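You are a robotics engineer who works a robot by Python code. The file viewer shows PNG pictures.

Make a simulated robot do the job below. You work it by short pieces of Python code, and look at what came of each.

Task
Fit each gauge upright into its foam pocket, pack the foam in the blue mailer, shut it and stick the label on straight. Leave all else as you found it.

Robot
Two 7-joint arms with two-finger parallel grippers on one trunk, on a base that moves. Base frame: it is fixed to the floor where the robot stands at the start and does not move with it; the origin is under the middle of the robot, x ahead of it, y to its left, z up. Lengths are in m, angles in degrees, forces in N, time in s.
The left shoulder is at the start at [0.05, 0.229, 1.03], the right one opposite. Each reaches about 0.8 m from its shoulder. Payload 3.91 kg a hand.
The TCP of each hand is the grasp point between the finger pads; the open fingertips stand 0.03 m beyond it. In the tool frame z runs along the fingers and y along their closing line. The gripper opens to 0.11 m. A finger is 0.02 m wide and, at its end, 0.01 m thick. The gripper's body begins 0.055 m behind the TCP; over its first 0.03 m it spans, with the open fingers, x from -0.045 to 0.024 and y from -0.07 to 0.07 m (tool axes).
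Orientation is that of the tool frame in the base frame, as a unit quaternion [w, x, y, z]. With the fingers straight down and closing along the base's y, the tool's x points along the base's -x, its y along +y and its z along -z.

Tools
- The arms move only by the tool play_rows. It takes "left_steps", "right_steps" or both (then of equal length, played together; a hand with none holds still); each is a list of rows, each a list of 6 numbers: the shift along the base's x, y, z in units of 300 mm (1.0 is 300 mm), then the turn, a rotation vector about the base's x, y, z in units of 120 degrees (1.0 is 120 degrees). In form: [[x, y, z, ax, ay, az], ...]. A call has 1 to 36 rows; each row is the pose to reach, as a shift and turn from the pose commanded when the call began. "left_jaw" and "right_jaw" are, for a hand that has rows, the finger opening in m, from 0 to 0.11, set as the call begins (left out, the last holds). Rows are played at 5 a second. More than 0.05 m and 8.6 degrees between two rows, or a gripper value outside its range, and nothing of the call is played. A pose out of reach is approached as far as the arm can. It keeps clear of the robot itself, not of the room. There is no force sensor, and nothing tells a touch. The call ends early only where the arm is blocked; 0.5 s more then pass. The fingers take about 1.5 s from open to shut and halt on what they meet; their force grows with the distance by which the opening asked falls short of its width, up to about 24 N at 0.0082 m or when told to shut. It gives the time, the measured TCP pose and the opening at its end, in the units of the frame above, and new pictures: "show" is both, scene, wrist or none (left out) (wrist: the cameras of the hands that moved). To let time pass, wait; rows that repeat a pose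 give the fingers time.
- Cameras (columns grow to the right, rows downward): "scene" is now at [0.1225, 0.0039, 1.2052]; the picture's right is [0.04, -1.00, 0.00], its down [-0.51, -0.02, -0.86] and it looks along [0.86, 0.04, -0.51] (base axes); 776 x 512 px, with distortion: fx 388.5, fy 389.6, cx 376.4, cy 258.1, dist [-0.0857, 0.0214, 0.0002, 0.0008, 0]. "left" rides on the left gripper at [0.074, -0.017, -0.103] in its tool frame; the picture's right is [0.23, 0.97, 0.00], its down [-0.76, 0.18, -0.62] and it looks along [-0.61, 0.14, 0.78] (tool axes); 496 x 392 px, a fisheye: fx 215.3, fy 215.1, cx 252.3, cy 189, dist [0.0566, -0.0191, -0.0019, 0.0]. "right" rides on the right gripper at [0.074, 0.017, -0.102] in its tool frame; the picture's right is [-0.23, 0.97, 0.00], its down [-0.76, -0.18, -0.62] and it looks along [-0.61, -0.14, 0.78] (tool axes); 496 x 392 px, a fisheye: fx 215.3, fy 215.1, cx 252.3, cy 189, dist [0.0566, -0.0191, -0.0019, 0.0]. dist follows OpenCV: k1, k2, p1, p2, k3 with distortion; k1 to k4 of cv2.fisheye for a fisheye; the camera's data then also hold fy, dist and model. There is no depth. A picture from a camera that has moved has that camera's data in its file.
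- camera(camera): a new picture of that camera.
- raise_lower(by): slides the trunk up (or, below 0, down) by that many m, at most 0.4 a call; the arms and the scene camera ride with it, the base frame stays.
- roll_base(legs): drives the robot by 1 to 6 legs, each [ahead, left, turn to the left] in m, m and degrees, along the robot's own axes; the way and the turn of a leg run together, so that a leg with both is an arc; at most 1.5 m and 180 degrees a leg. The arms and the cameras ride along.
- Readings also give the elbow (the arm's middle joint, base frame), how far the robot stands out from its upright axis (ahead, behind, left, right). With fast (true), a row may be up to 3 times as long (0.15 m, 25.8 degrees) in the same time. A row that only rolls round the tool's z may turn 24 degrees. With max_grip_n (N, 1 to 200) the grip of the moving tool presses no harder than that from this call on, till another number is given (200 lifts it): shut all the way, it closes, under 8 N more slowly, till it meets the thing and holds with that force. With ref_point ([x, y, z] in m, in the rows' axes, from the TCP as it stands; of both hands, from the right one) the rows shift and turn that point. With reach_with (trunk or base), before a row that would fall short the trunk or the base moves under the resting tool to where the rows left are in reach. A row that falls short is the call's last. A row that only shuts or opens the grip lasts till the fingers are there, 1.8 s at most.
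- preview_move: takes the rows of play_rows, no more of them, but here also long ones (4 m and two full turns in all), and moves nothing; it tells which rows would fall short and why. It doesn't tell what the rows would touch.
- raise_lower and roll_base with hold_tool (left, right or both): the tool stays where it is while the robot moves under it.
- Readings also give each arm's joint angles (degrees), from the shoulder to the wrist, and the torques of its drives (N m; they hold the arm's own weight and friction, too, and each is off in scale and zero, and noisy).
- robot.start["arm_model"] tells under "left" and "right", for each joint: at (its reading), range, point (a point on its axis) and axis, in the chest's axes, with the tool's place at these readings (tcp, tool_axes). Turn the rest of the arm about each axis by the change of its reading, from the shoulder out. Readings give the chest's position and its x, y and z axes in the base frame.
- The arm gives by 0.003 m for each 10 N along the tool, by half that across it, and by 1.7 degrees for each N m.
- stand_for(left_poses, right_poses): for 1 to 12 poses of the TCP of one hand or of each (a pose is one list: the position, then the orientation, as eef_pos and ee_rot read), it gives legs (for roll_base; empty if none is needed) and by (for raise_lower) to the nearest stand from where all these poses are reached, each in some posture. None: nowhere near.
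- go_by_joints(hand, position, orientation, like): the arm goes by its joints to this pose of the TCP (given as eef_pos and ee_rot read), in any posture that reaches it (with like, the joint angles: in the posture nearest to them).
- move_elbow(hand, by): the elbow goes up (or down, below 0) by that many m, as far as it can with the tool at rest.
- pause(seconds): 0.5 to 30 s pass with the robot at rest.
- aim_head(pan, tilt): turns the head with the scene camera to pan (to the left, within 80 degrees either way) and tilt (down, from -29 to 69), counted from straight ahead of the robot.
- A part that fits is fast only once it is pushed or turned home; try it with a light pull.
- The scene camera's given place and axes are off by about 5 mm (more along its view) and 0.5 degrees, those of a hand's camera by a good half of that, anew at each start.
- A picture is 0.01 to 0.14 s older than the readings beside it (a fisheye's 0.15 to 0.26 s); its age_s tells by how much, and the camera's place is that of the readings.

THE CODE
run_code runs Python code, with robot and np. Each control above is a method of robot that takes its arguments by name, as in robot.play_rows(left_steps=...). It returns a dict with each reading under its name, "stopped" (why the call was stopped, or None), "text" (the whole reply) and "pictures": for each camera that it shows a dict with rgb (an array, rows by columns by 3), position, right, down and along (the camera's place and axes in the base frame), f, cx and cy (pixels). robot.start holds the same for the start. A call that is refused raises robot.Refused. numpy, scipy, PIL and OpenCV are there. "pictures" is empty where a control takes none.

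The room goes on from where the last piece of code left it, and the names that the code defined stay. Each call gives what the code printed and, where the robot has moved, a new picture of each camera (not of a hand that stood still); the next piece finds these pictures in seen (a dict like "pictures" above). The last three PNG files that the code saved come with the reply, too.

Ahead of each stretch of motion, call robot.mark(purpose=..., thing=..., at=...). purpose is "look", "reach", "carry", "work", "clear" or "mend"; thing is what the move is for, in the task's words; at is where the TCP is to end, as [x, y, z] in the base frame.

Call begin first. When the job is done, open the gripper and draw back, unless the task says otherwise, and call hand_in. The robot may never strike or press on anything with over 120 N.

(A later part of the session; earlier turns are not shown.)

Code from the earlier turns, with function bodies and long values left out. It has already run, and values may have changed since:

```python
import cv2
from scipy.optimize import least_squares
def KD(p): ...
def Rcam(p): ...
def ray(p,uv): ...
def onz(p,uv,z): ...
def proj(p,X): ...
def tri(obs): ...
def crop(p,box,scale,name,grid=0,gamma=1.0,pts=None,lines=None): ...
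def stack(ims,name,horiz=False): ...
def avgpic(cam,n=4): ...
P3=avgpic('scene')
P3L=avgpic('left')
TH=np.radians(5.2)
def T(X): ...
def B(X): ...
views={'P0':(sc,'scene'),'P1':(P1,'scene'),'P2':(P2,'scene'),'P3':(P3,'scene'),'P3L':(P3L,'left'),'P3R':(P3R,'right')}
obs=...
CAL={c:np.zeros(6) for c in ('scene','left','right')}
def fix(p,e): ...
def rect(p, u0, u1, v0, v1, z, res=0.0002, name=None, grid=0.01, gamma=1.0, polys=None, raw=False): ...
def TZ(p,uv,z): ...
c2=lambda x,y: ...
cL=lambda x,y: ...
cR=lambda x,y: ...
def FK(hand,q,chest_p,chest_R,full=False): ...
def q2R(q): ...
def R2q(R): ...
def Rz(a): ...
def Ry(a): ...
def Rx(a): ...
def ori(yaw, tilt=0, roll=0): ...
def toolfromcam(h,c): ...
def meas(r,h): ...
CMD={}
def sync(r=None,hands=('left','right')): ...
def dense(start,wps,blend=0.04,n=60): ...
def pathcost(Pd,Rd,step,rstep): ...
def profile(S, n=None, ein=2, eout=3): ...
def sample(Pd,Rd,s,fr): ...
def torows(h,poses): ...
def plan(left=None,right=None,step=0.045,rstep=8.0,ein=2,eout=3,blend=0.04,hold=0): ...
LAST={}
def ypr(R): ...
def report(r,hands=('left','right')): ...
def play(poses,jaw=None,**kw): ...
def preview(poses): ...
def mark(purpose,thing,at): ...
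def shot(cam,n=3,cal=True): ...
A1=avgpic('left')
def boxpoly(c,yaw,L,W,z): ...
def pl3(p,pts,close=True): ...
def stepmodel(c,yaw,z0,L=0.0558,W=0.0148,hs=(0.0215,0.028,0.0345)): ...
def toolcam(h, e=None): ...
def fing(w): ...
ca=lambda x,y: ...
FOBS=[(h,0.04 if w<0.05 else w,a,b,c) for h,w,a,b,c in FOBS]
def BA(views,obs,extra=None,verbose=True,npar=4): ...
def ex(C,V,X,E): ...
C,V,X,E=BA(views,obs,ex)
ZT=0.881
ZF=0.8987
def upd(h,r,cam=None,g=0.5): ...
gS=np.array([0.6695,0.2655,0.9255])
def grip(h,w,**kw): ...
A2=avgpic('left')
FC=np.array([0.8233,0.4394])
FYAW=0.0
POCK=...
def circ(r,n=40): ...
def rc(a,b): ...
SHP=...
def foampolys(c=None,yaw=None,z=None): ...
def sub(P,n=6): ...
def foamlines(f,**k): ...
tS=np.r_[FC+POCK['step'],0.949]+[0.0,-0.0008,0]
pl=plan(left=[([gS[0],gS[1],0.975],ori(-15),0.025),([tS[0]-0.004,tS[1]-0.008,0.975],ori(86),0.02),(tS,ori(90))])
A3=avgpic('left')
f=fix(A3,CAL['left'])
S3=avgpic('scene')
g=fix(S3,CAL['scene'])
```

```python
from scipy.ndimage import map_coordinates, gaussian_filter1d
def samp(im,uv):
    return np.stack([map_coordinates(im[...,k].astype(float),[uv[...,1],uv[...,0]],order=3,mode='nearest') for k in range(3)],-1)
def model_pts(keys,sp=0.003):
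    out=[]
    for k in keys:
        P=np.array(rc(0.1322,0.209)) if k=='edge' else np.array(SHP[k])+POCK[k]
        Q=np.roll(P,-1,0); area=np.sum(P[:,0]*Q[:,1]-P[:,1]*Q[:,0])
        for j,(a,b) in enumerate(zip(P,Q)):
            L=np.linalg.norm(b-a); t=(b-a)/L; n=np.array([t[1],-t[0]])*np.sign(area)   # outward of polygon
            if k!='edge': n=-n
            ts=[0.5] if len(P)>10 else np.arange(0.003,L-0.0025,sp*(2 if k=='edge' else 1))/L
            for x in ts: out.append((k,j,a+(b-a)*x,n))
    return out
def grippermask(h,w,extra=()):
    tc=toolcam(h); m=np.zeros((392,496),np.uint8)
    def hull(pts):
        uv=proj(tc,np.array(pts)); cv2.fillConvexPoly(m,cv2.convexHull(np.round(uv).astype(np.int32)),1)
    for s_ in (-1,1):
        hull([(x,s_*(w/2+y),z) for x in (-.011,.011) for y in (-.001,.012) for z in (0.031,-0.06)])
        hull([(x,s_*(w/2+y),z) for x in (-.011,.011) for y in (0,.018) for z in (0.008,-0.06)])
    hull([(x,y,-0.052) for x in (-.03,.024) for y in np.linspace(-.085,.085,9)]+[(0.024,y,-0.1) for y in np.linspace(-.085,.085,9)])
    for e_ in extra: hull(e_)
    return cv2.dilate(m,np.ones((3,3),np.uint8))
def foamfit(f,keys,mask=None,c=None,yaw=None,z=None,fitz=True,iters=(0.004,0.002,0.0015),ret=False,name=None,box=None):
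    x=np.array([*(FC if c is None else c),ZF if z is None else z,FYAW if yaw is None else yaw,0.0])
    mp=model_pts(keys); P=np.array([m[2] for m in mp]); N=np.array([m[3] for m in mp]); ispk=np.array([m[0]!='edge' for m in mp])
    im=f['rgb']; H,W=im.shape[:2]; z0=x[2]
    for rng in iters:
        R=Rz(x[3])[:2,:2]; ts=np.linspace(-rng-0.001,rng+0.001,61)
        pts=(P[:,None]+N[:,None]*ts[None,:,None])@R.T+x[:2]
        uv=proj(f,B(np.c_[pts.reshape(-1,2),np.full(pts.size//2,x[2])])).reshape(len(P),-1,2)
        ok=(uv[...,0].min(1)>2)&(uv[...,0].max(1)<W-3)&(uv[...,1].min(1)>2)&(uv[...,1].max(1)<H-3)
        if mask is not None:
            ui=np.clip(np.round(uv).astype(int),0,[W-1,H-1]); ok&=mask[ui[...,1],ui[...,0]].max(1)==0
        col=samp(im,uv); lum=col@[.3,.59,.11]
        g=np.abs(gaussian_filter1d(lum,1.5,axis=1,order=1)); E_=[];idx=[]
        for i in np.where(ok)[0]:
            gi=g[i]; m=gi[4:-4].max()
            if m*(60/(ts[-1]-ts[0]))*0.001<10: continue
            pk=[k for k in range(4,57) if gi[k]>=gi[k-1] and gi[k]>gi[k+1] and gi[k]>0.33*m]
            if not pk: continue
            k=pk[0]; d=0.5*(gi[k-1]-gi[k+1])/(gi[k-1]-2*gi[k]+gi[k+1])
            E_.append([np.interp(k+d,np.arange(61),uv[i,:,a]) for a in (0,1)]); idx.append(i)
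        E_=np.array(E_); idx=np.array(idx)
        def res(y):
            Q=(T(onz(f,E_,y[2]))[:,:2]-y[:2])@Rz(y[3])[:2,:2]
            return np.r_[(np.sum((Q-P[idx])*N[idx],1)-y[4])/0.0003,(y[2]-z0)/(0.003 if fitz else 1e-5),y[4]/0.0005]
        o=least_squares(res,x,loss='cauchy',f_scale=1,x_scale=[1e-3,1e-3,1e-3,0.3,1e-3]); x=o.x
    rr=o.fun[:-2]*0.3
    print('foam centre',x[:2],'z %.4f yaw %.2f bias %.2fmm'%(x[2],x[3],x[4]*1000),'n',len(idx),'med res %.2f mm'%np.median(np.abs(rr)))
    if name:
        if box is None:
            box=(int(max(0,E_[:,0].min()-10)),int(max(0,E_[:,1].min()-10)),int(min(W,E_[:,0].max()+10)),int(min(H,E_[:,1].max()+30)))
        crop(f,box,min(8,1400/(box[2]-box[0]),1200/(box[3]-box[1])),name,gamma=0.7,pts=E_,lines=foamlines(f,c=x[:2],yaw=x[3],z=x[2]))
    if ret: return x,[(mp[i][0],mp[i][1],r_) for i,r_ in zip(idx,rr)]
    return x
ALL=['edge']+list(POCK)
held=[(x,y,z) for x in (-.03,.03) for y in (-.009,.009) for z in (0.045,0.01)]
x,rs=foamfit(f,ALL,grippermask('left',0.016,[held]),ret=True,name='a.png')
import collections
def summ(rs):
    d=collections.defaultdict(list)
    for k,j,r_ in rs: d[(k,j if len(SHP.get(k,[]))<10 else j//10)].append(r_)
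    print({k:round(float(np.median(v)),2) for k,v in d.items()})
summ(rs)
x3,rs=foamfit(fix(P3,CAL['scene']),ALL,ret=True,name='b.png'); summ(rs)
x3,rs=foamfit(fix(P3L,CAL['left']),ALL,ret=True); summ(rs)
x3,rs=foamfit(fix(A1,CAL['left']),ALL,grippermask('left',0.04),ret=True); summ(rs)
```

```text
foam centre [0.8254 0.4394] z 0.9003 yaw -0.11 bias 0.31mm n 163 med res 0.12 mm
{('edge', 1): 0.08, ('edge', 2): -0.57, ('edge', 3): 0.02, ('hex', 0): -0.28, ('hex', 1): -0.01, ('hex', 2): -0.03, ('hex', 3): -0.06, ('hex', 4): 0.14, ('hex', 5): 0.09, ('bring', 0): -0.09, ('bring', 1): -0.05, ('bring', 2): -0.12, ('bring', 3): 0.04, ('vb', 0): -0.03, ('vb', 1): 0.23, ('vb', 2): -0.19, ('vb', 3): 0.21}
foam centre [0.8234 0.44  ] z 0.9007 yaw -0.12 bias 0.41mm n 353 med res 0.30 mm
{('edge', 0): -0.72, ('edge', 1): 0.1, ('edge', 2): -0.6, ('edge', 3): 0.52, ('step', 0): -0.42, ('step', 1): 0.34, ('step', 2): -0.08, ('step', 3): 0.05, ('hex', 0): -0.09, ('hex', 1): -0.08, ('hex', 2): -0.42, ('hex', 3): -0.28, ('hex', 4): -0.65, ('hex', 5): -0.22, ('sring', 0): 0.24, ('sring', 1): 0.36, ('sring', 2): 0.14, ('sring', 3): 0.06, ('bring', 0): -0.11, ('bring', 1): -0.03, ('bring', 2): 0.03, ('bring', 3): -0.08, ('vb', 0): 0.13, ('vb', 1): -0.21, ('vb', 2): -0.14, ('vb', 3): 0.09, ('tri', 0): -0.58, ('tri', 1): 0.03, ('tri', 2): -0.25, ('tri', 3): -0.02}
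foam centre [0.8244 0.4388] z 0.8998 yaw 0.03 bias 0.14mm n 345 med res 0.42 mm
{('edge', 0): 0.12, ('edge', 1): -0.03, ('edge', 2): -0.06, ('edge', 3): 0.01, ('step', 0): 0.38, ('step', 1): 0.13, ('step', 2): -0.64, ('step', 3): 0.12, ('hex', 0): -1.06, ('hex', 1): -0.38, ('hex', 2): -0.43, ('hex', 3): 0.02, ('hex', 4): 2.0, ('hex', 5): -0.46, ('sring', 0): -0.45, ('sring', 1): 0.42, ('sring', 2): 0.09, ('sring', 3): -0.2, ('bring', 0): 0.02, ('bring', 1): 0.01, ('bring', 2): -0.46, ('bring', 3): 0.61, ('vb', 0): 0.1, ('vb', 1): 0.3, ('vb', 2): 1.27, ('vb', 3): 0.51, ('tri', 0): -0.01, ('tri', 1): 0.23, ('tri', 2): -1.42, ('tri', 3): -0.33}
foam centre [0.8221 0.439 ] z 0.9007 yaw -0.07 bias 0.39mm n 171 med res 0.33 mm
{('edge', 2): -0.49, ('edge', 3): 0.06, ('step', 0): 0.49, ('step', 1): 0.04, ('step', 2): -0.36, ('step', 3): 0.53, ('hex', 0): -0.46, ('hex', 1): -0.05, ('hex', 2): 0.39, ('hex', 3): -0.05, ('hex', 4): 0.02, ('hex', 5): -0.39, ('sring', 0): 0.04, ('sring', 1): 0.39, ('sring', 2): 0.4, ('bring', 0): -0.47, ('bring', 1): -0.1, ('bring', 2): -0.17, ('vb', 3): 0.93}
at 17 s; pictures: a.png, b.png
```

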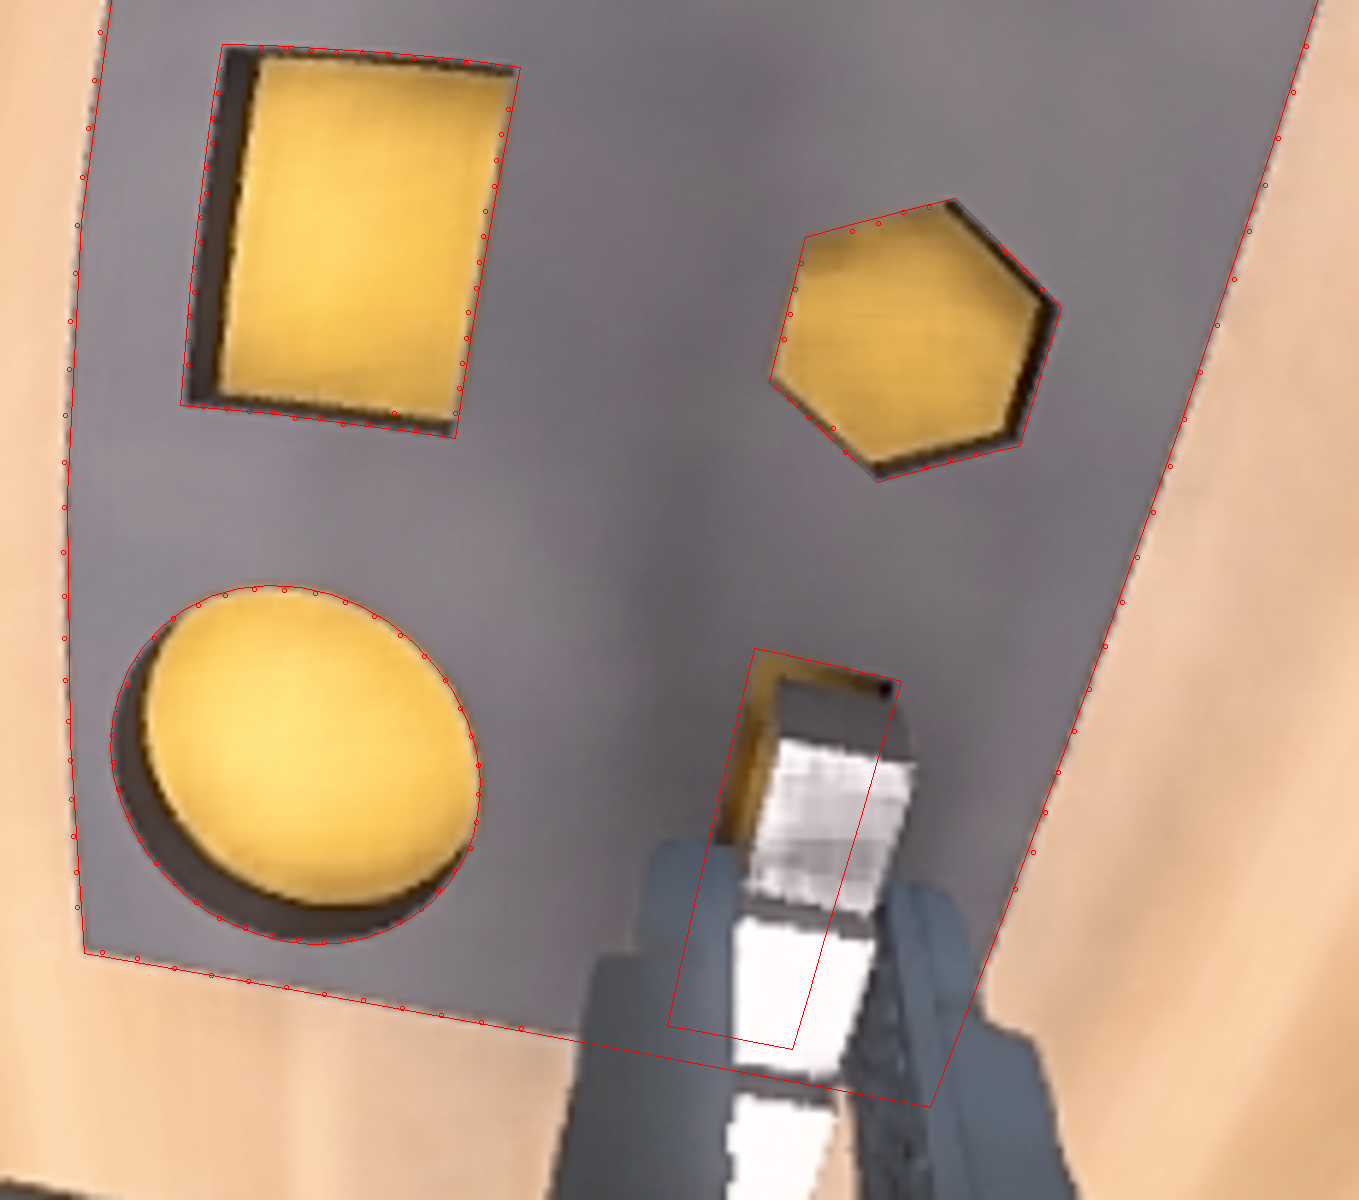

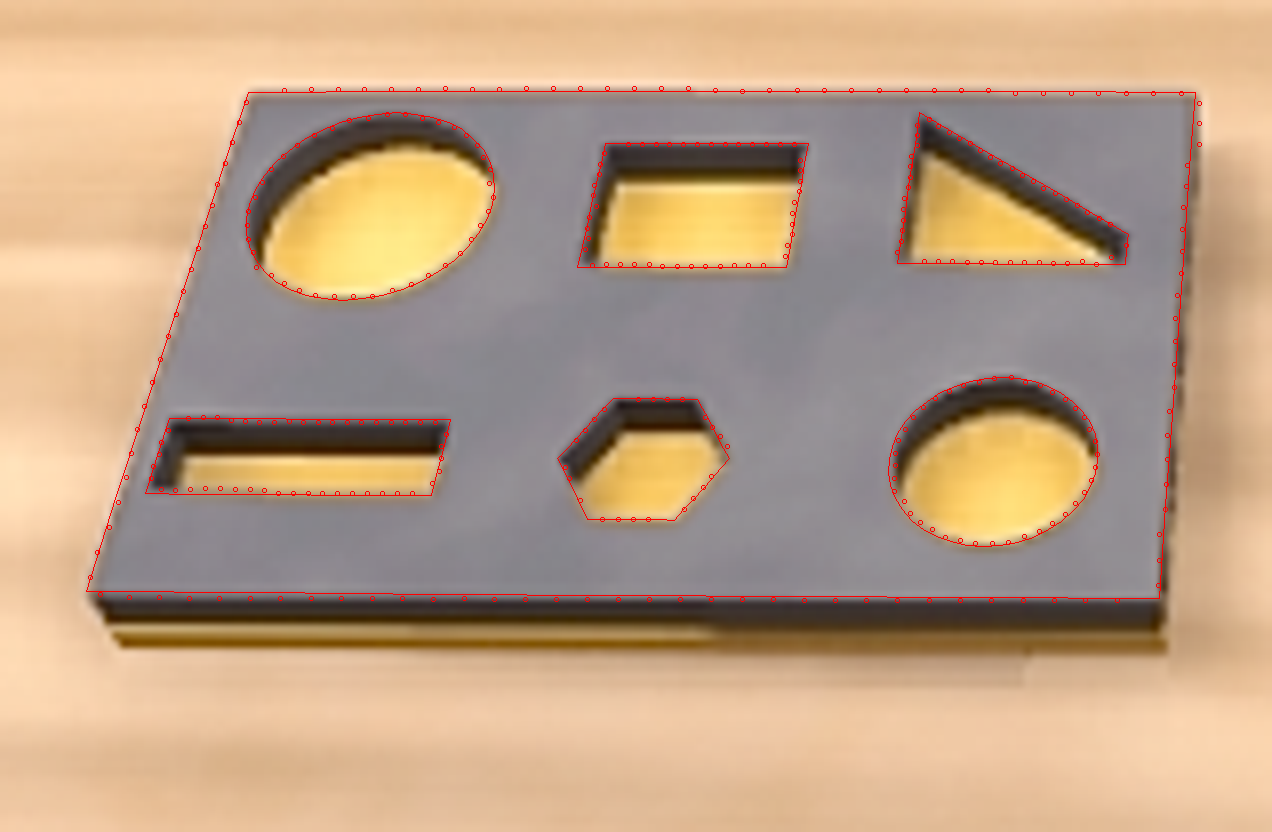

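```python
tc=toolcam('left')
def intool(h,uv,z): return onz(toolcam(h),uv,z)
cc=lambda x,y:(160+x/7-.5,50+y/7-.5)
for zb in (0.043,0.0445):
    print(zb,'bottom',intool('left',cc(671,451),zb),intool('left',cc(812,483),zb))
    print('   top1',intool('left',cc(672,523),zb-0.0215),intool('left',cc(833,553),zb-0.0215),'top3 far',intool('left',cc(702,1096),zb-0.0345))
pt,Rt=toolfromcam('left',A3)
print(pt,ypr(Rt))
pk=x[:2]+Rz(x[3])[:2,:2]@POCK['step']
print('pocket in tool',Rt.T@(np.r_[pk,x[2]]-pt))
```

```text
0.043 bottom [ 0.0275 -0.0078  0.043 ] [0.0275 0.0071 0.043 ]
   top1 [ 0.0278 -0.0081  0.0215] [0.0284 0.0067 0.0215] top3 far [-0.0272  0.008   0.0085]
0.0445 bottom [ 0.027  -0.0077  0.0445] [0.027  0.0074 0.0445]
   top1 [ 0.0273 -0.008   0.023 ] [0.0279 0.0071 0.023 ] top3 far [-0.0286  0.0084  0.01  ]
[0.79   0.5092 0.9479] [89.89  0.01  0.32]
pocket in tool [-0.0001 -0.0018  0.0476]
at 17 s; pictures: none, as the robot has not moved
```

```python
p0=CMD['left'][0].copy(); Rk=CMD['left'][1]
d=np.array([0.0015,0.0001,0])
mark('work','step gauge',p0+d-[0,0,0.018])
poses={'left':[(p0+d-[0,0,dz],Rk) for dz in (0.0005,0.003,0.007,0.012,0.016,0.0195)]}
r=play(poses)
A4=avgpic('left'); f=fix(A4,CAL['left'])
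x4=foamfit(f,['edge','hex','vb','bring'],grippermask('left',0.016,[held]),c=x[:2],z=x[2],yaw=x[3],name='a.png',box=(120,0,360,230))
pt4,Rt4=toolfromcam('left',A4); print(pt4,'pocket in tool',Rt4.T@(np.r_[x4[:2]+Rz(x4[3])[:2,:2]@POCK['step'],x4[2]]-pt4))
```

```text
t 18.3 stopped None chest [0.3187 0.2806 1.2507]
left pos [0.7911 0.5085 0.9348] err mm [-0.3 -0.   5.3] ypr [89.58  0.26  0.39] rerr [-0.3 -0.4 -0.4] w 0.0159 
   q [80.9, 45.9, -100.4, 95.1, -98.2, 73.5, -39.4] tq [7.66, 0.38, 5.07, 0.27, -0.04, -0.41, 0.01] elbow [0.5948 0.7191 1.2098]
foam centre [0.8257 0.4385] z 0.9007 yaw -0.14 bias 0.32mm n 157 med res 0.16 mm
[0.7926 0.5084 0.9341] pocket in tool [-0.0001  0.0002  0.0334]
at 18 s; pictures: scene, left, a.png
```

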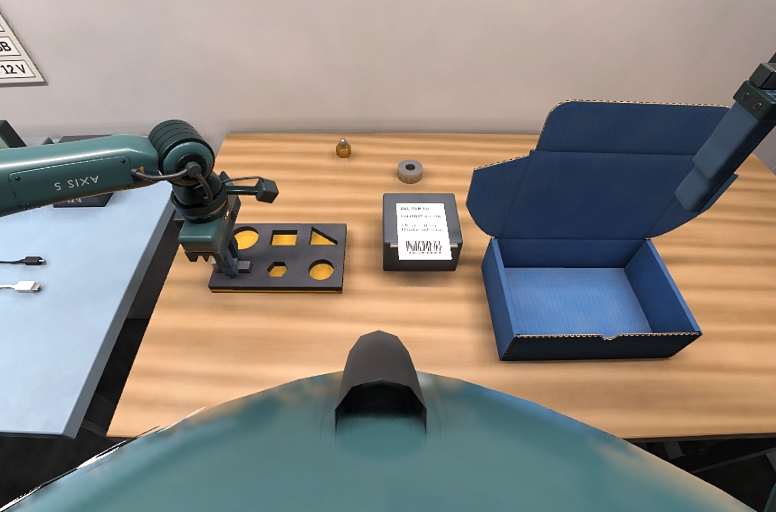

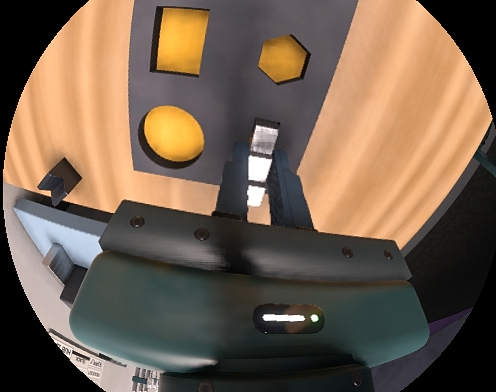

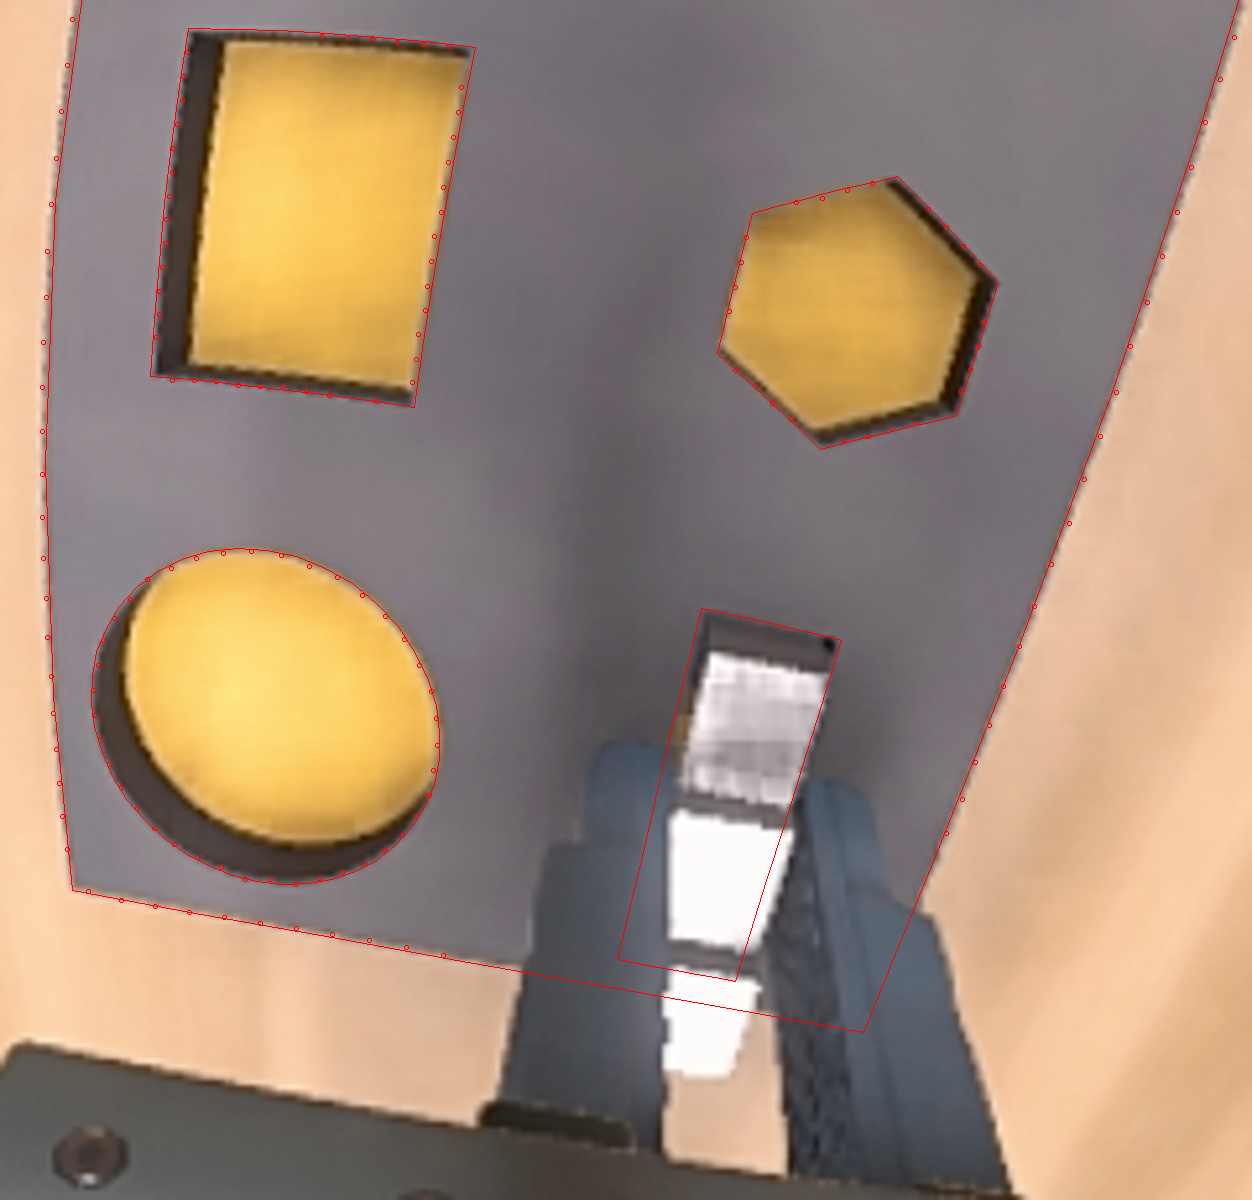

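```python
p1=CMD['left'][0].copy()
mark('work','step gauge',p1+[0,0,0.009])
r=play({'left':[(p1+[0,0,dz],Rk) for dz in (0.005,0.009)]})
A5=avgpic('left'); f=fix(A5,CAL['left'])
x5=foamfit(f,['edge','hex','vb','bring'],grippermask('left',0.016,[held]),c=x[:2],z=x[2],yaw=x[3],name='a.png',box=(120,0,360,230))
pt5,Rt5=toolfromcam('left',A5); print(pt5,'pocket in tool',Rt5.T@(np.r_[x5[:2]+Rz(x5[3])[:2,:2]@POCK['step'],x5[2]]-pt5))
```

```text
t 19.0 stopped None chest [0.3195 0.281  1.2499]
left pos [0.7909 0.509  0.9388] err mm [-0.5  0.5  0.3] ypr [89.74  0.18  0.32] rerr [-0.2 -0.3 -0.3] w 0.0159 
   q [81.4, 46.4, -100.1, 95.9, -97.9, 74.1, -39.2] tq [11.55, 0.94, 6.93, 1.17, -0.09, 0.01, -0.08] elbow [0.5932 0.7218 1.2102]
foam centre [0.8242 0.4413] z 0.9025 yaw -0.34 bias 0.33mm n 158 med res 0.14 mm
[0.7914 0.5114 0.9387] pocket in tool [0.     0.0003 0.0361]
at 19 s; pictures: scene, left, a.png
```

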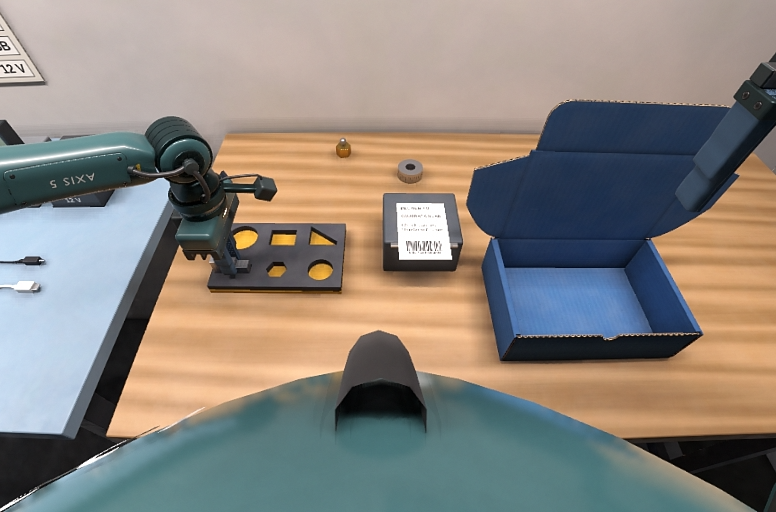

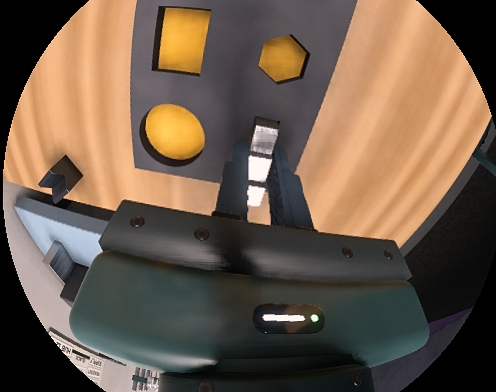

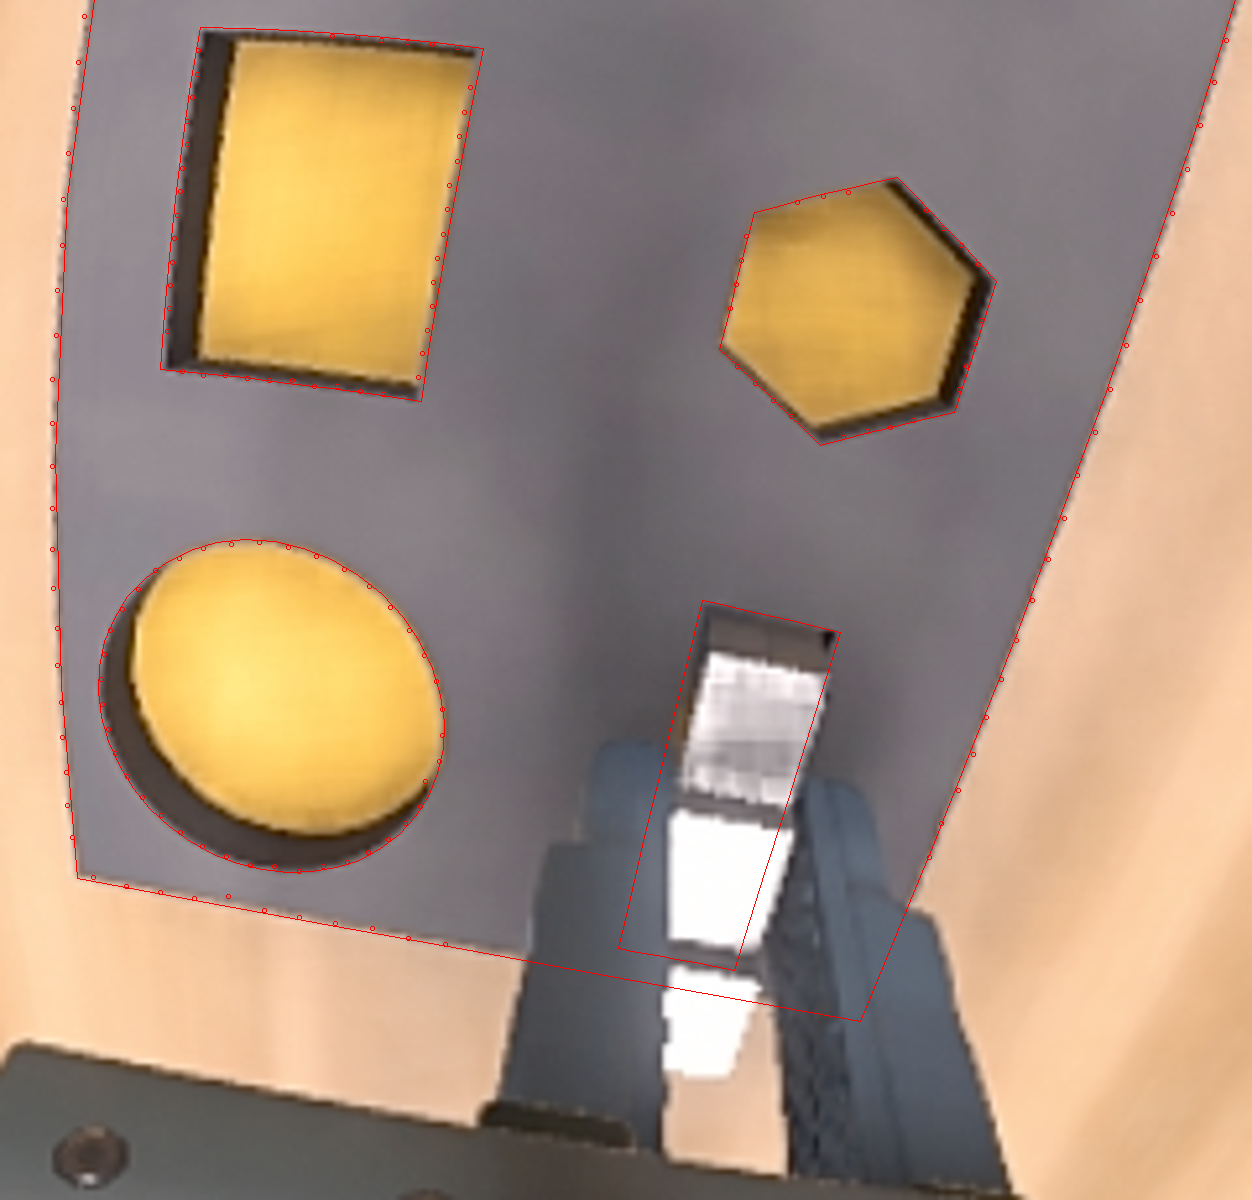

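```python
f=fix(A3,CAL['left'])
im,us,vs=rect(f,0.86,0.885,0.43,0.45,x[2],res=0.0001,raw=True)
lum=(im@[.3,.59,.11]).mean(1); g=gaussian_filter1d(lum,2,order=1)
ut=us[np.argmin(g)]; uf=us[np.argmax(g)]; cp=T(f['position'])
print(ut,uf,cp,'depth',(ut-uf)*(cp[2]-x[2])/(uf-cp[0]))
g3=fix(P3,CAL['scene']); im,us,vs=rect(g3,0.852,0.885,0.43,0.45,0.9007,res=0.0001,raw=True)
lum=(im@[.3,.59,.11]).mean(1); g=gaussian_filter1d(lum,2,order=1)
ut=us[np.argmin(g)]; uf=us[np.argmax(g)]; cp=T(g3['position'])
print(ut,uf,cp,'depth',(ut-uf)*(cp[2]-0.9007)/(uf-cp[0]))
crop(A3,(30,135,110,215),12,'a.png',grid=10,gamma=0.7)
crop(A3,(400,40,496,260),5,'b.png',grid=10,gamma=0.5)
```

```text
0.875700000000001 0.8712000000000015 [0.8105 0.4334 1.0545] depth 0.011425378140248441
0.8740000000000012 0.8630000000000024 [0.424  0.2829 1.3924] depth 0.012322107404679065
at 19 s; pictures: a.png, b.png
```

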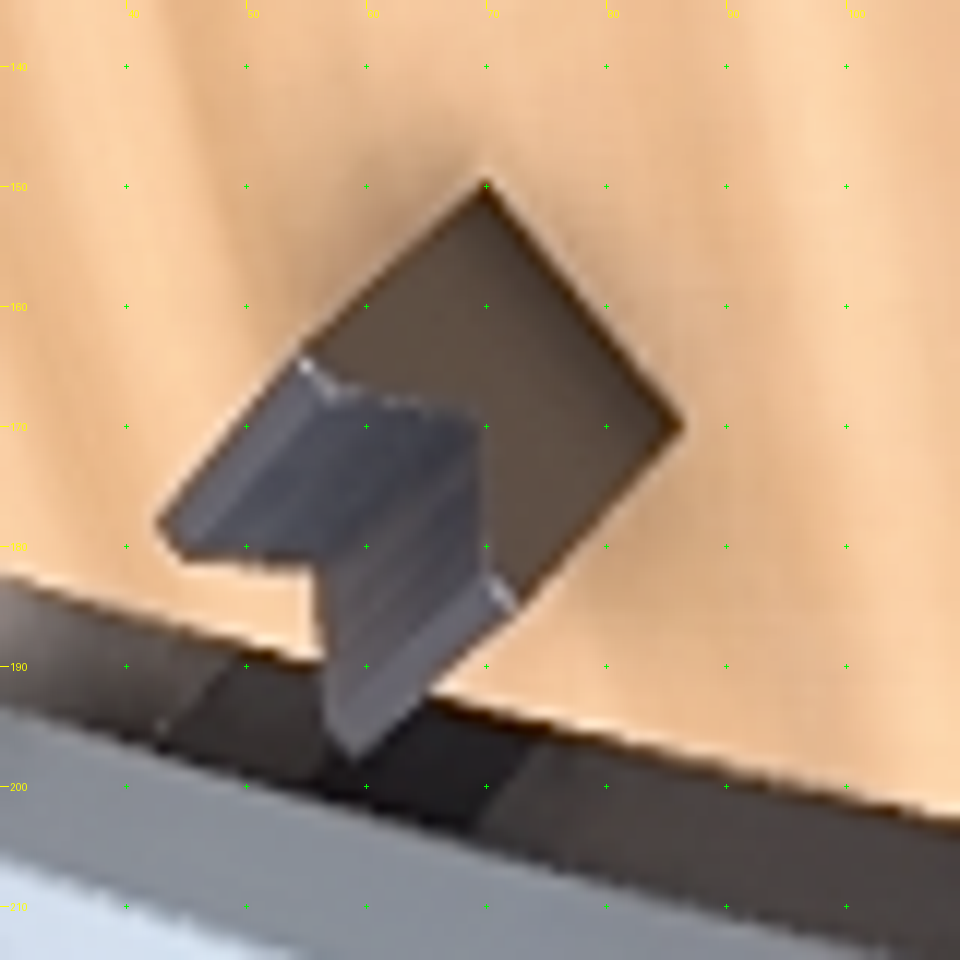

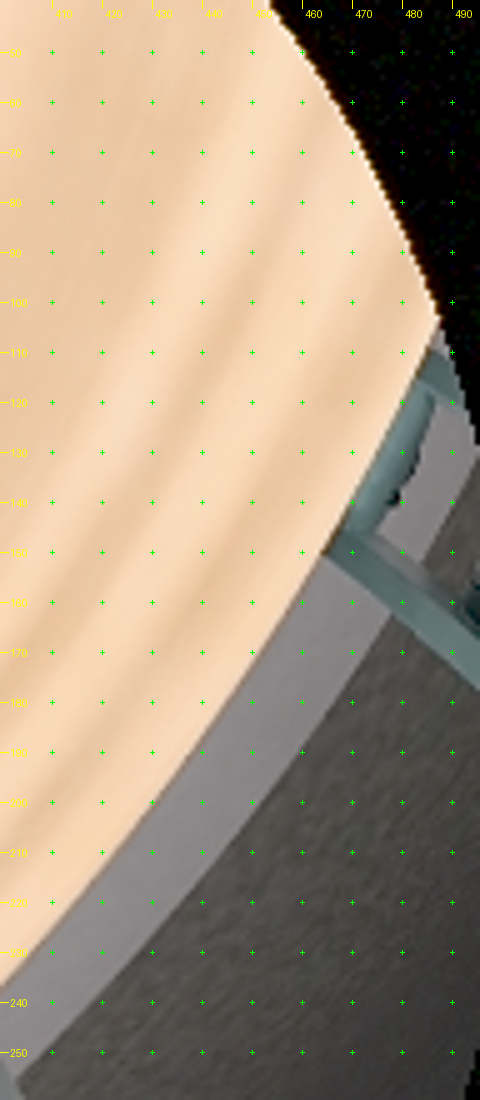

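```python
ZT=0.881; ZF=0.9007; FC=np.array([0.8243,0.4403]); FYAW=-0.2
mark('work','step gauge',p1+[0,0,0.004])
r=play({'left':[(p1+[0,0,dz],Rk) for dz in (0.005,0.0035)]})
mark('clear','step gauge',[0.82,0.52,1.09])
r=grip('left',0.03)
c=CMD['left'][0]
r=play(plan(left=[([c[0],c[1],0.985],Rk,0.02),([0.82,0.52,1.09],ori(135))]))
A6=avgpic('left'); S6=avgpic('scene')
crop(A6,(0,0,496,392),3,'a.png',grid=20,gamma=0.6)
g=fix(S6,CAL['scene']); x6=foamfit(g,['edge','hex','vb','tri','sring'],fitz=False,name='b.png')
```

```text
t 19.6 stopped None chest [0.3195 0.2811 1.25  ]
left pos [0.7923 0.509  0.9335] err mm [0.9 0.5 0.5] ypr [89.58  0.26  0.39] rerr [-0.3 -0.4 -0.4] w 0.0159 
   q [80.9, 46.1, -100.2, 95.4, -98.3, 73.6, -39.4] tq [9.86, 1.17, 6.01, 1.42, 0.13, -0.15, 0.01] elbow [0.5947 0.7188 1.2105]
t 20.2 stopped None chest [0.3194 0.281  1.2499]
left pos [0.793  0.5089 0.9319] err mm [ 1.6  0.4 -1.1] ypr [89.74  0.23 -0.25] rerr [-0.2  0.3 -0.3] w 0.0298 
   q [80.7, 45.9, -100.2, 95.0, -97.9, 73.8, -39.7] tq [10.71, 1.03, 6.27, 0.45, -0.07, -0.07, -0.09] elbow [0.5959 0.7223 1.2093]
t 22.4 stopped None chest [0.319  0.2811 1.2542]
left pos [0.82   0.52   1.0891] err mm [ 0.   0.  -0.9] ypr [135.03   0.07   0.15] rerr [ 0.1 -0.2  0. ] w 0.0298 
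   q [94.8, 46.3, -92.2, 92.3, -86.8, 91.1, 0.8] tq [10.42, 0.33, 6.49, 0.1, 0.06, -0.15, 0.01] elbow [0.5974 0.7216 1.2725]
foam centre [0.8231 0.4414] z 0.9007 yaw -0.17 bias 0.43mm n 265 med res 0.30 mm
at 22 s; pictures: scene, left, a.png, b.png
```

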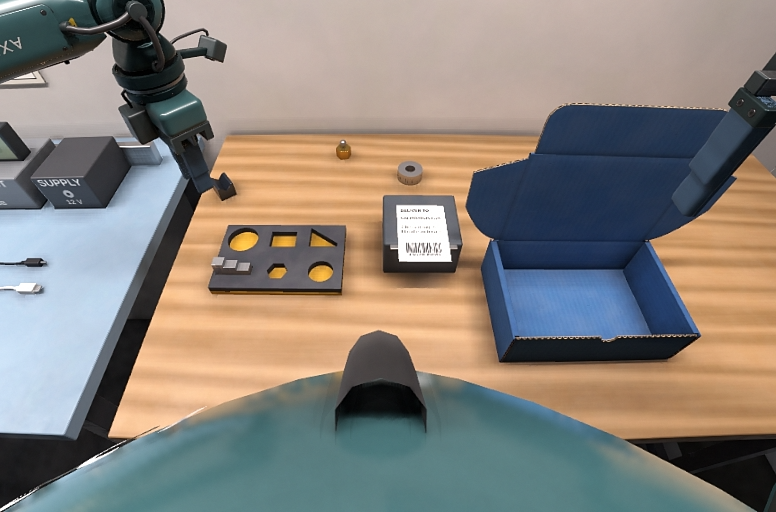

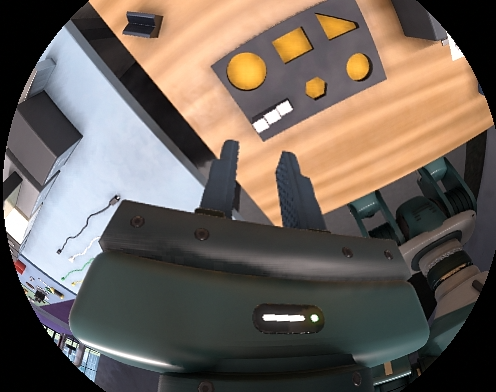

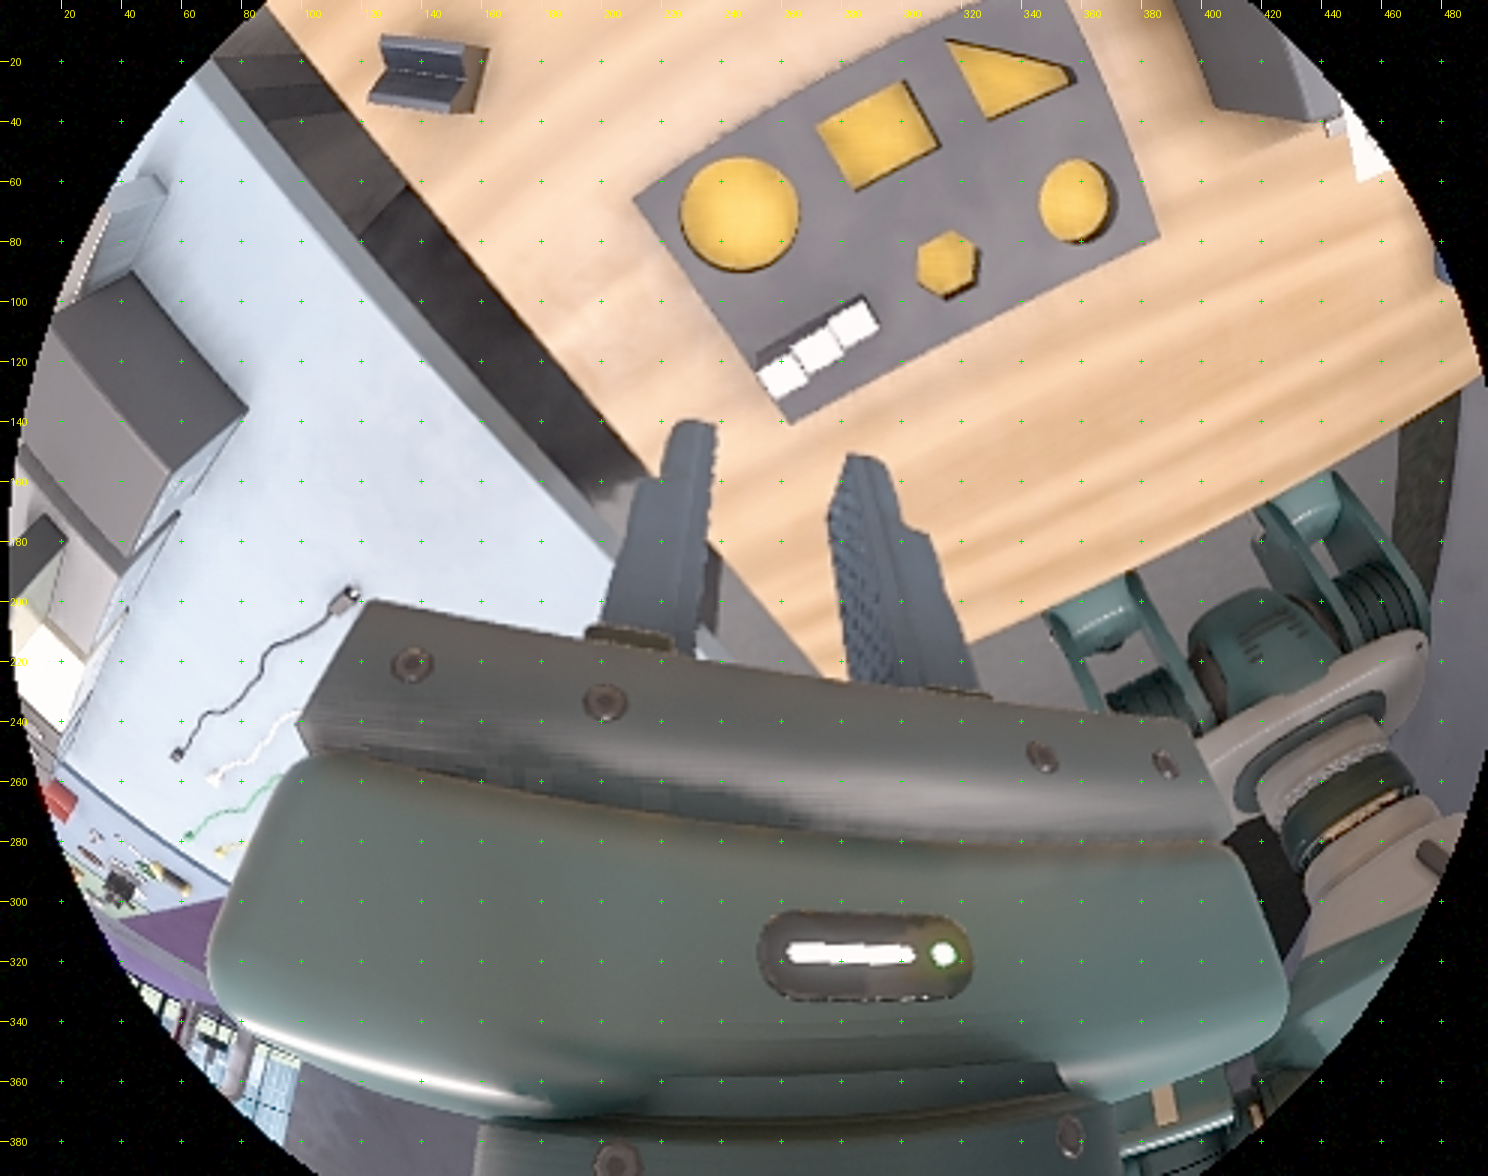

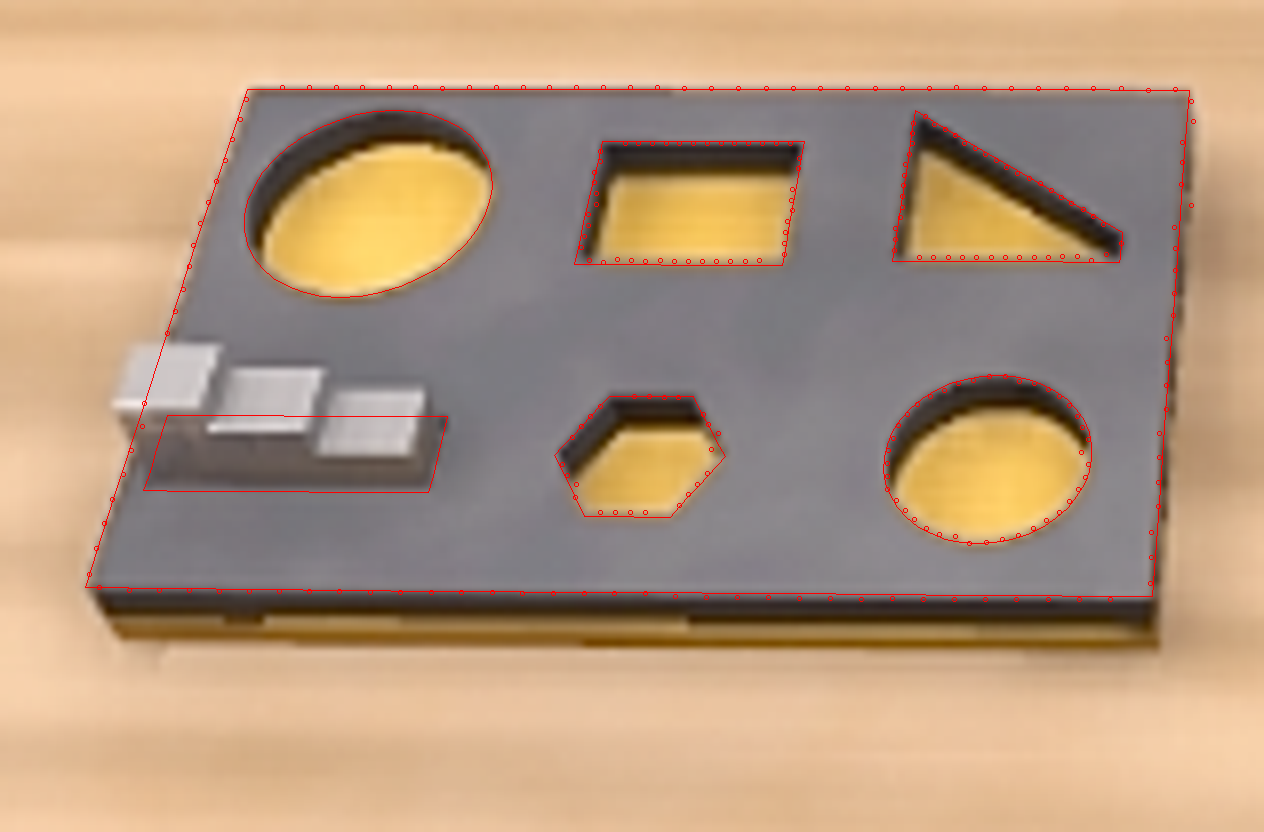

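```python
f=fix(A6,CAL['left'])
def symm(uvL,uvR,v0=0.281):
    o=least_squares(lambda y:np.r_[proj(f,B([y[0],v0+y[1],y[2]]))-uvL,proj(f,B([y[0],v0-y[1],y[2]]))-uvR],[0.4,0.15,0.8])
    return o.x-[0.319,0,0],np.round(o.fun,1)
print('plate',symm((399,249),(470,213)))
print('knee outer',symm((350,203),(444,157)))
print('knee inner',symm((377,191),(418,171)))
print('hip inner',symm((401,240),(447,217)))
print('hip mid',symm((379,229),(452,193)))
def onv(p,uv,v):
    d=T(ray(p,uv)); o=T(p['position']); return o+d*(v-o[1])/d[1]
for uv in [(412,198),(422,215),(432,232),(438,243),(448,260),(460,280)]: print(uv,onv(f,uv,0.281)-[0.319,0,0])
views['A6']=(A6,'left'); views['A3']=(A3,'left')
cv=lambda x,y:(30+x/12-.5,135+y/12-.5)
obs['vbF']['A3']=cv(686,425); obs['vbR']['A3']=cv(487,176)
crop(A6,(110,0,180,50),16,'a.png',grid=10,gamma=0.8)
```

```text
plate (array([0.0628, 0.1071, 0.9472]), array([ 0.5,  1.1, -0.7, -1. ]))
knee outer (array([0.0676, 0.1711, 0.7443]), array([ 0.2,  0.4, -0.2, -0.4]))
knee inner (array([0.0473, 0.0761, 0.7271]), array([ 0.1,  0.2, -0.1, -0.2]))
hip inner (array([-0.0036,  0.0779,  0.8894]), array([ 0.2,  0.4, -0.2, -0.4]))
hip mid (array([0.0274, 0.1248, 0.8454]), array([ 0.3,  0.6, -0.4, -0.6]))
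(412, 198) [0.0526 0.281  0.8138]
(422, 215) [0.0385 0.281  0.8704]
(432, 232) [0.0302 0.281  0.9264]
(438, 243) [0.0248 0.281  0.9601]
(448, 260) [0.0255 0.281  1.0143]
(460, 280) [0.0341 0.281  1.0764]
at 22 s; pictures: a.png
```

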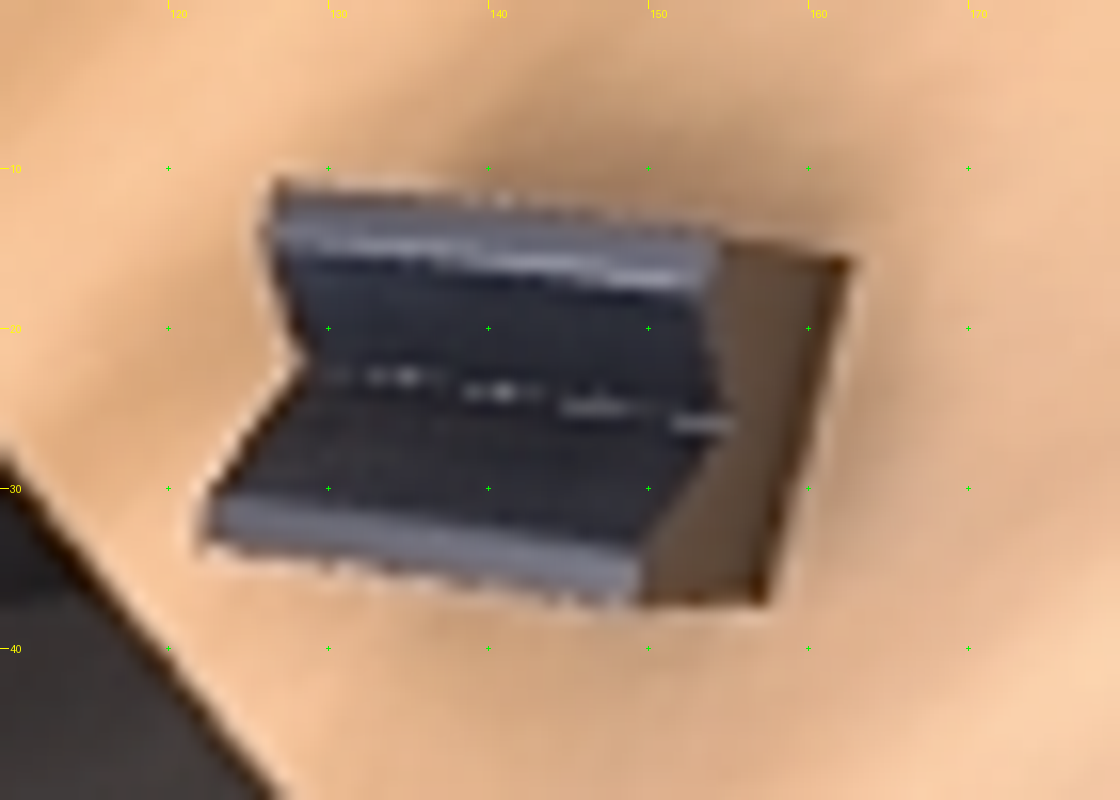

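```python
c6=lambda x,y:(110+x/16-.5,y/16-.5)
obs['vbR']['A6']=c6(858,257); obs['vbF']['A6']=c6(768,608)
obs['vtNR']={'A6':c6(722,236),'A3':cv(300,352),'P3':(231,180.5)}
obs['vtNF']={'A6':c6(635,606),'A3':cv(522,606),'P3':(216.5,188)}
obs['vtFR']={'A6':c6(268,207),'A3':cv(155,522),'P3':(222.8,170.2)}
obs['vtFF']={'A6':c6(197,545),'A3':cv(354,763),'P3':(208.3,176.3)}
C,V,X,E=BA(views,obs,ex,verbose=False)
for n in ('vbR','vbF','vtNR','vtNF','vtFR','vtFF','ring1','ball','fFL'): print(n,T(X[n]))
def basepose(r):
    x,y,hd=r['robot x, y, heading']; return T([x,y,0])[:2],hd-np.degrees(TH)
def goto(u,v,hd,**kw):
    p,h0=basepose(LAST['r']); d=np.array([u,v])-p; t=hd-h0
    k=1 if abs(t)<1e-6 else np.radians(t)/2/np.sin(np.radians(t)/2)
    l=Rz(-(h0+t/2))[:2,:2]@d*k
    r=robot.roll_base(legs=[[float(l[0]),float(l[1]),float(t)]],**kw); sync(r); report(r); print('base',basepose(r)); return r
print(basepose(LAST['r']))
mark('reach','large ring gauge',[0.943,0.298,1.09])
r=goto(0.405,0.17,-12)
```

```text
scene [-1.1978  2.3009 -0.5142] [0.1753 0.1528 0.0527]
left [-4.1835 -0.1645 -4.1988] [ 0.0271 -0.0913  0.2208]
right [-0.566  -0.2517  1.0326] [-0.0359  0.2152 -0.1466]
E [ 1.0866 -0.3537 -0.0282  0.    ]
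vbR [0.9931 0.5584 0.88  ]
vbF [0.9735 0.5835 0.8802]
vtNR [0.9929 0.5591 0.9093]
vtNF [0.9737 0.5835 0.9086]
vtFR [1.026  0.5855 0.9082]
vtFF [1.0057 0.6088 0.9105]
ring1 [1.0391 0.2159 0.904 ]
ball [1.1134 0.3533 0.9135]
fFL [0.7586 0.5445 0.8986]
(array([0.3173, 0.279 ]), np.float64(0.2999999999999998))
t 28.2 stopped stopped in leg 1: the robot was blocked (the scanner: something stands in the base's way); the commanded pose is now the measured one chest [0.4    0.1804 1.2539]
left pos [0.939  0.3164 1.0896] err mm [ 0.2 -0.3 -0.1] ypr [123.62   0.16   0.2 ] rerr [ 0.  -0.1  0. ] w 0.0298 
   q [94.7, 46.4, -92.2, 92.3, -86.8, 91.0, 0.7] tq [11.3, -0.39, 6.5, -0.4, 0.01, -0.06, -0.1] elbow [0.7558 0.5581 1.269 ]
right pos [ 0.6406 -0.1548  1.2389] err mm [ 0.5 -0.6 -0. ] ypr [-11.27   0.23  -0.1 ] rerr [ 0.   0.1 -0. ] w 0.1102 
   q [113.4, 71.1, -76.9, 126.5, -61.1, 112.6, -117.7] tq [8.36, -2.84, 4.12, -2.73, -0.06, 0.02, 0.11] elbow [ 0.4512 -0.358   1.3047]
base (array([0.3972, 0.18  ]), np.float64(-11.3))
at 28 s; pictures: scene, right, left
```

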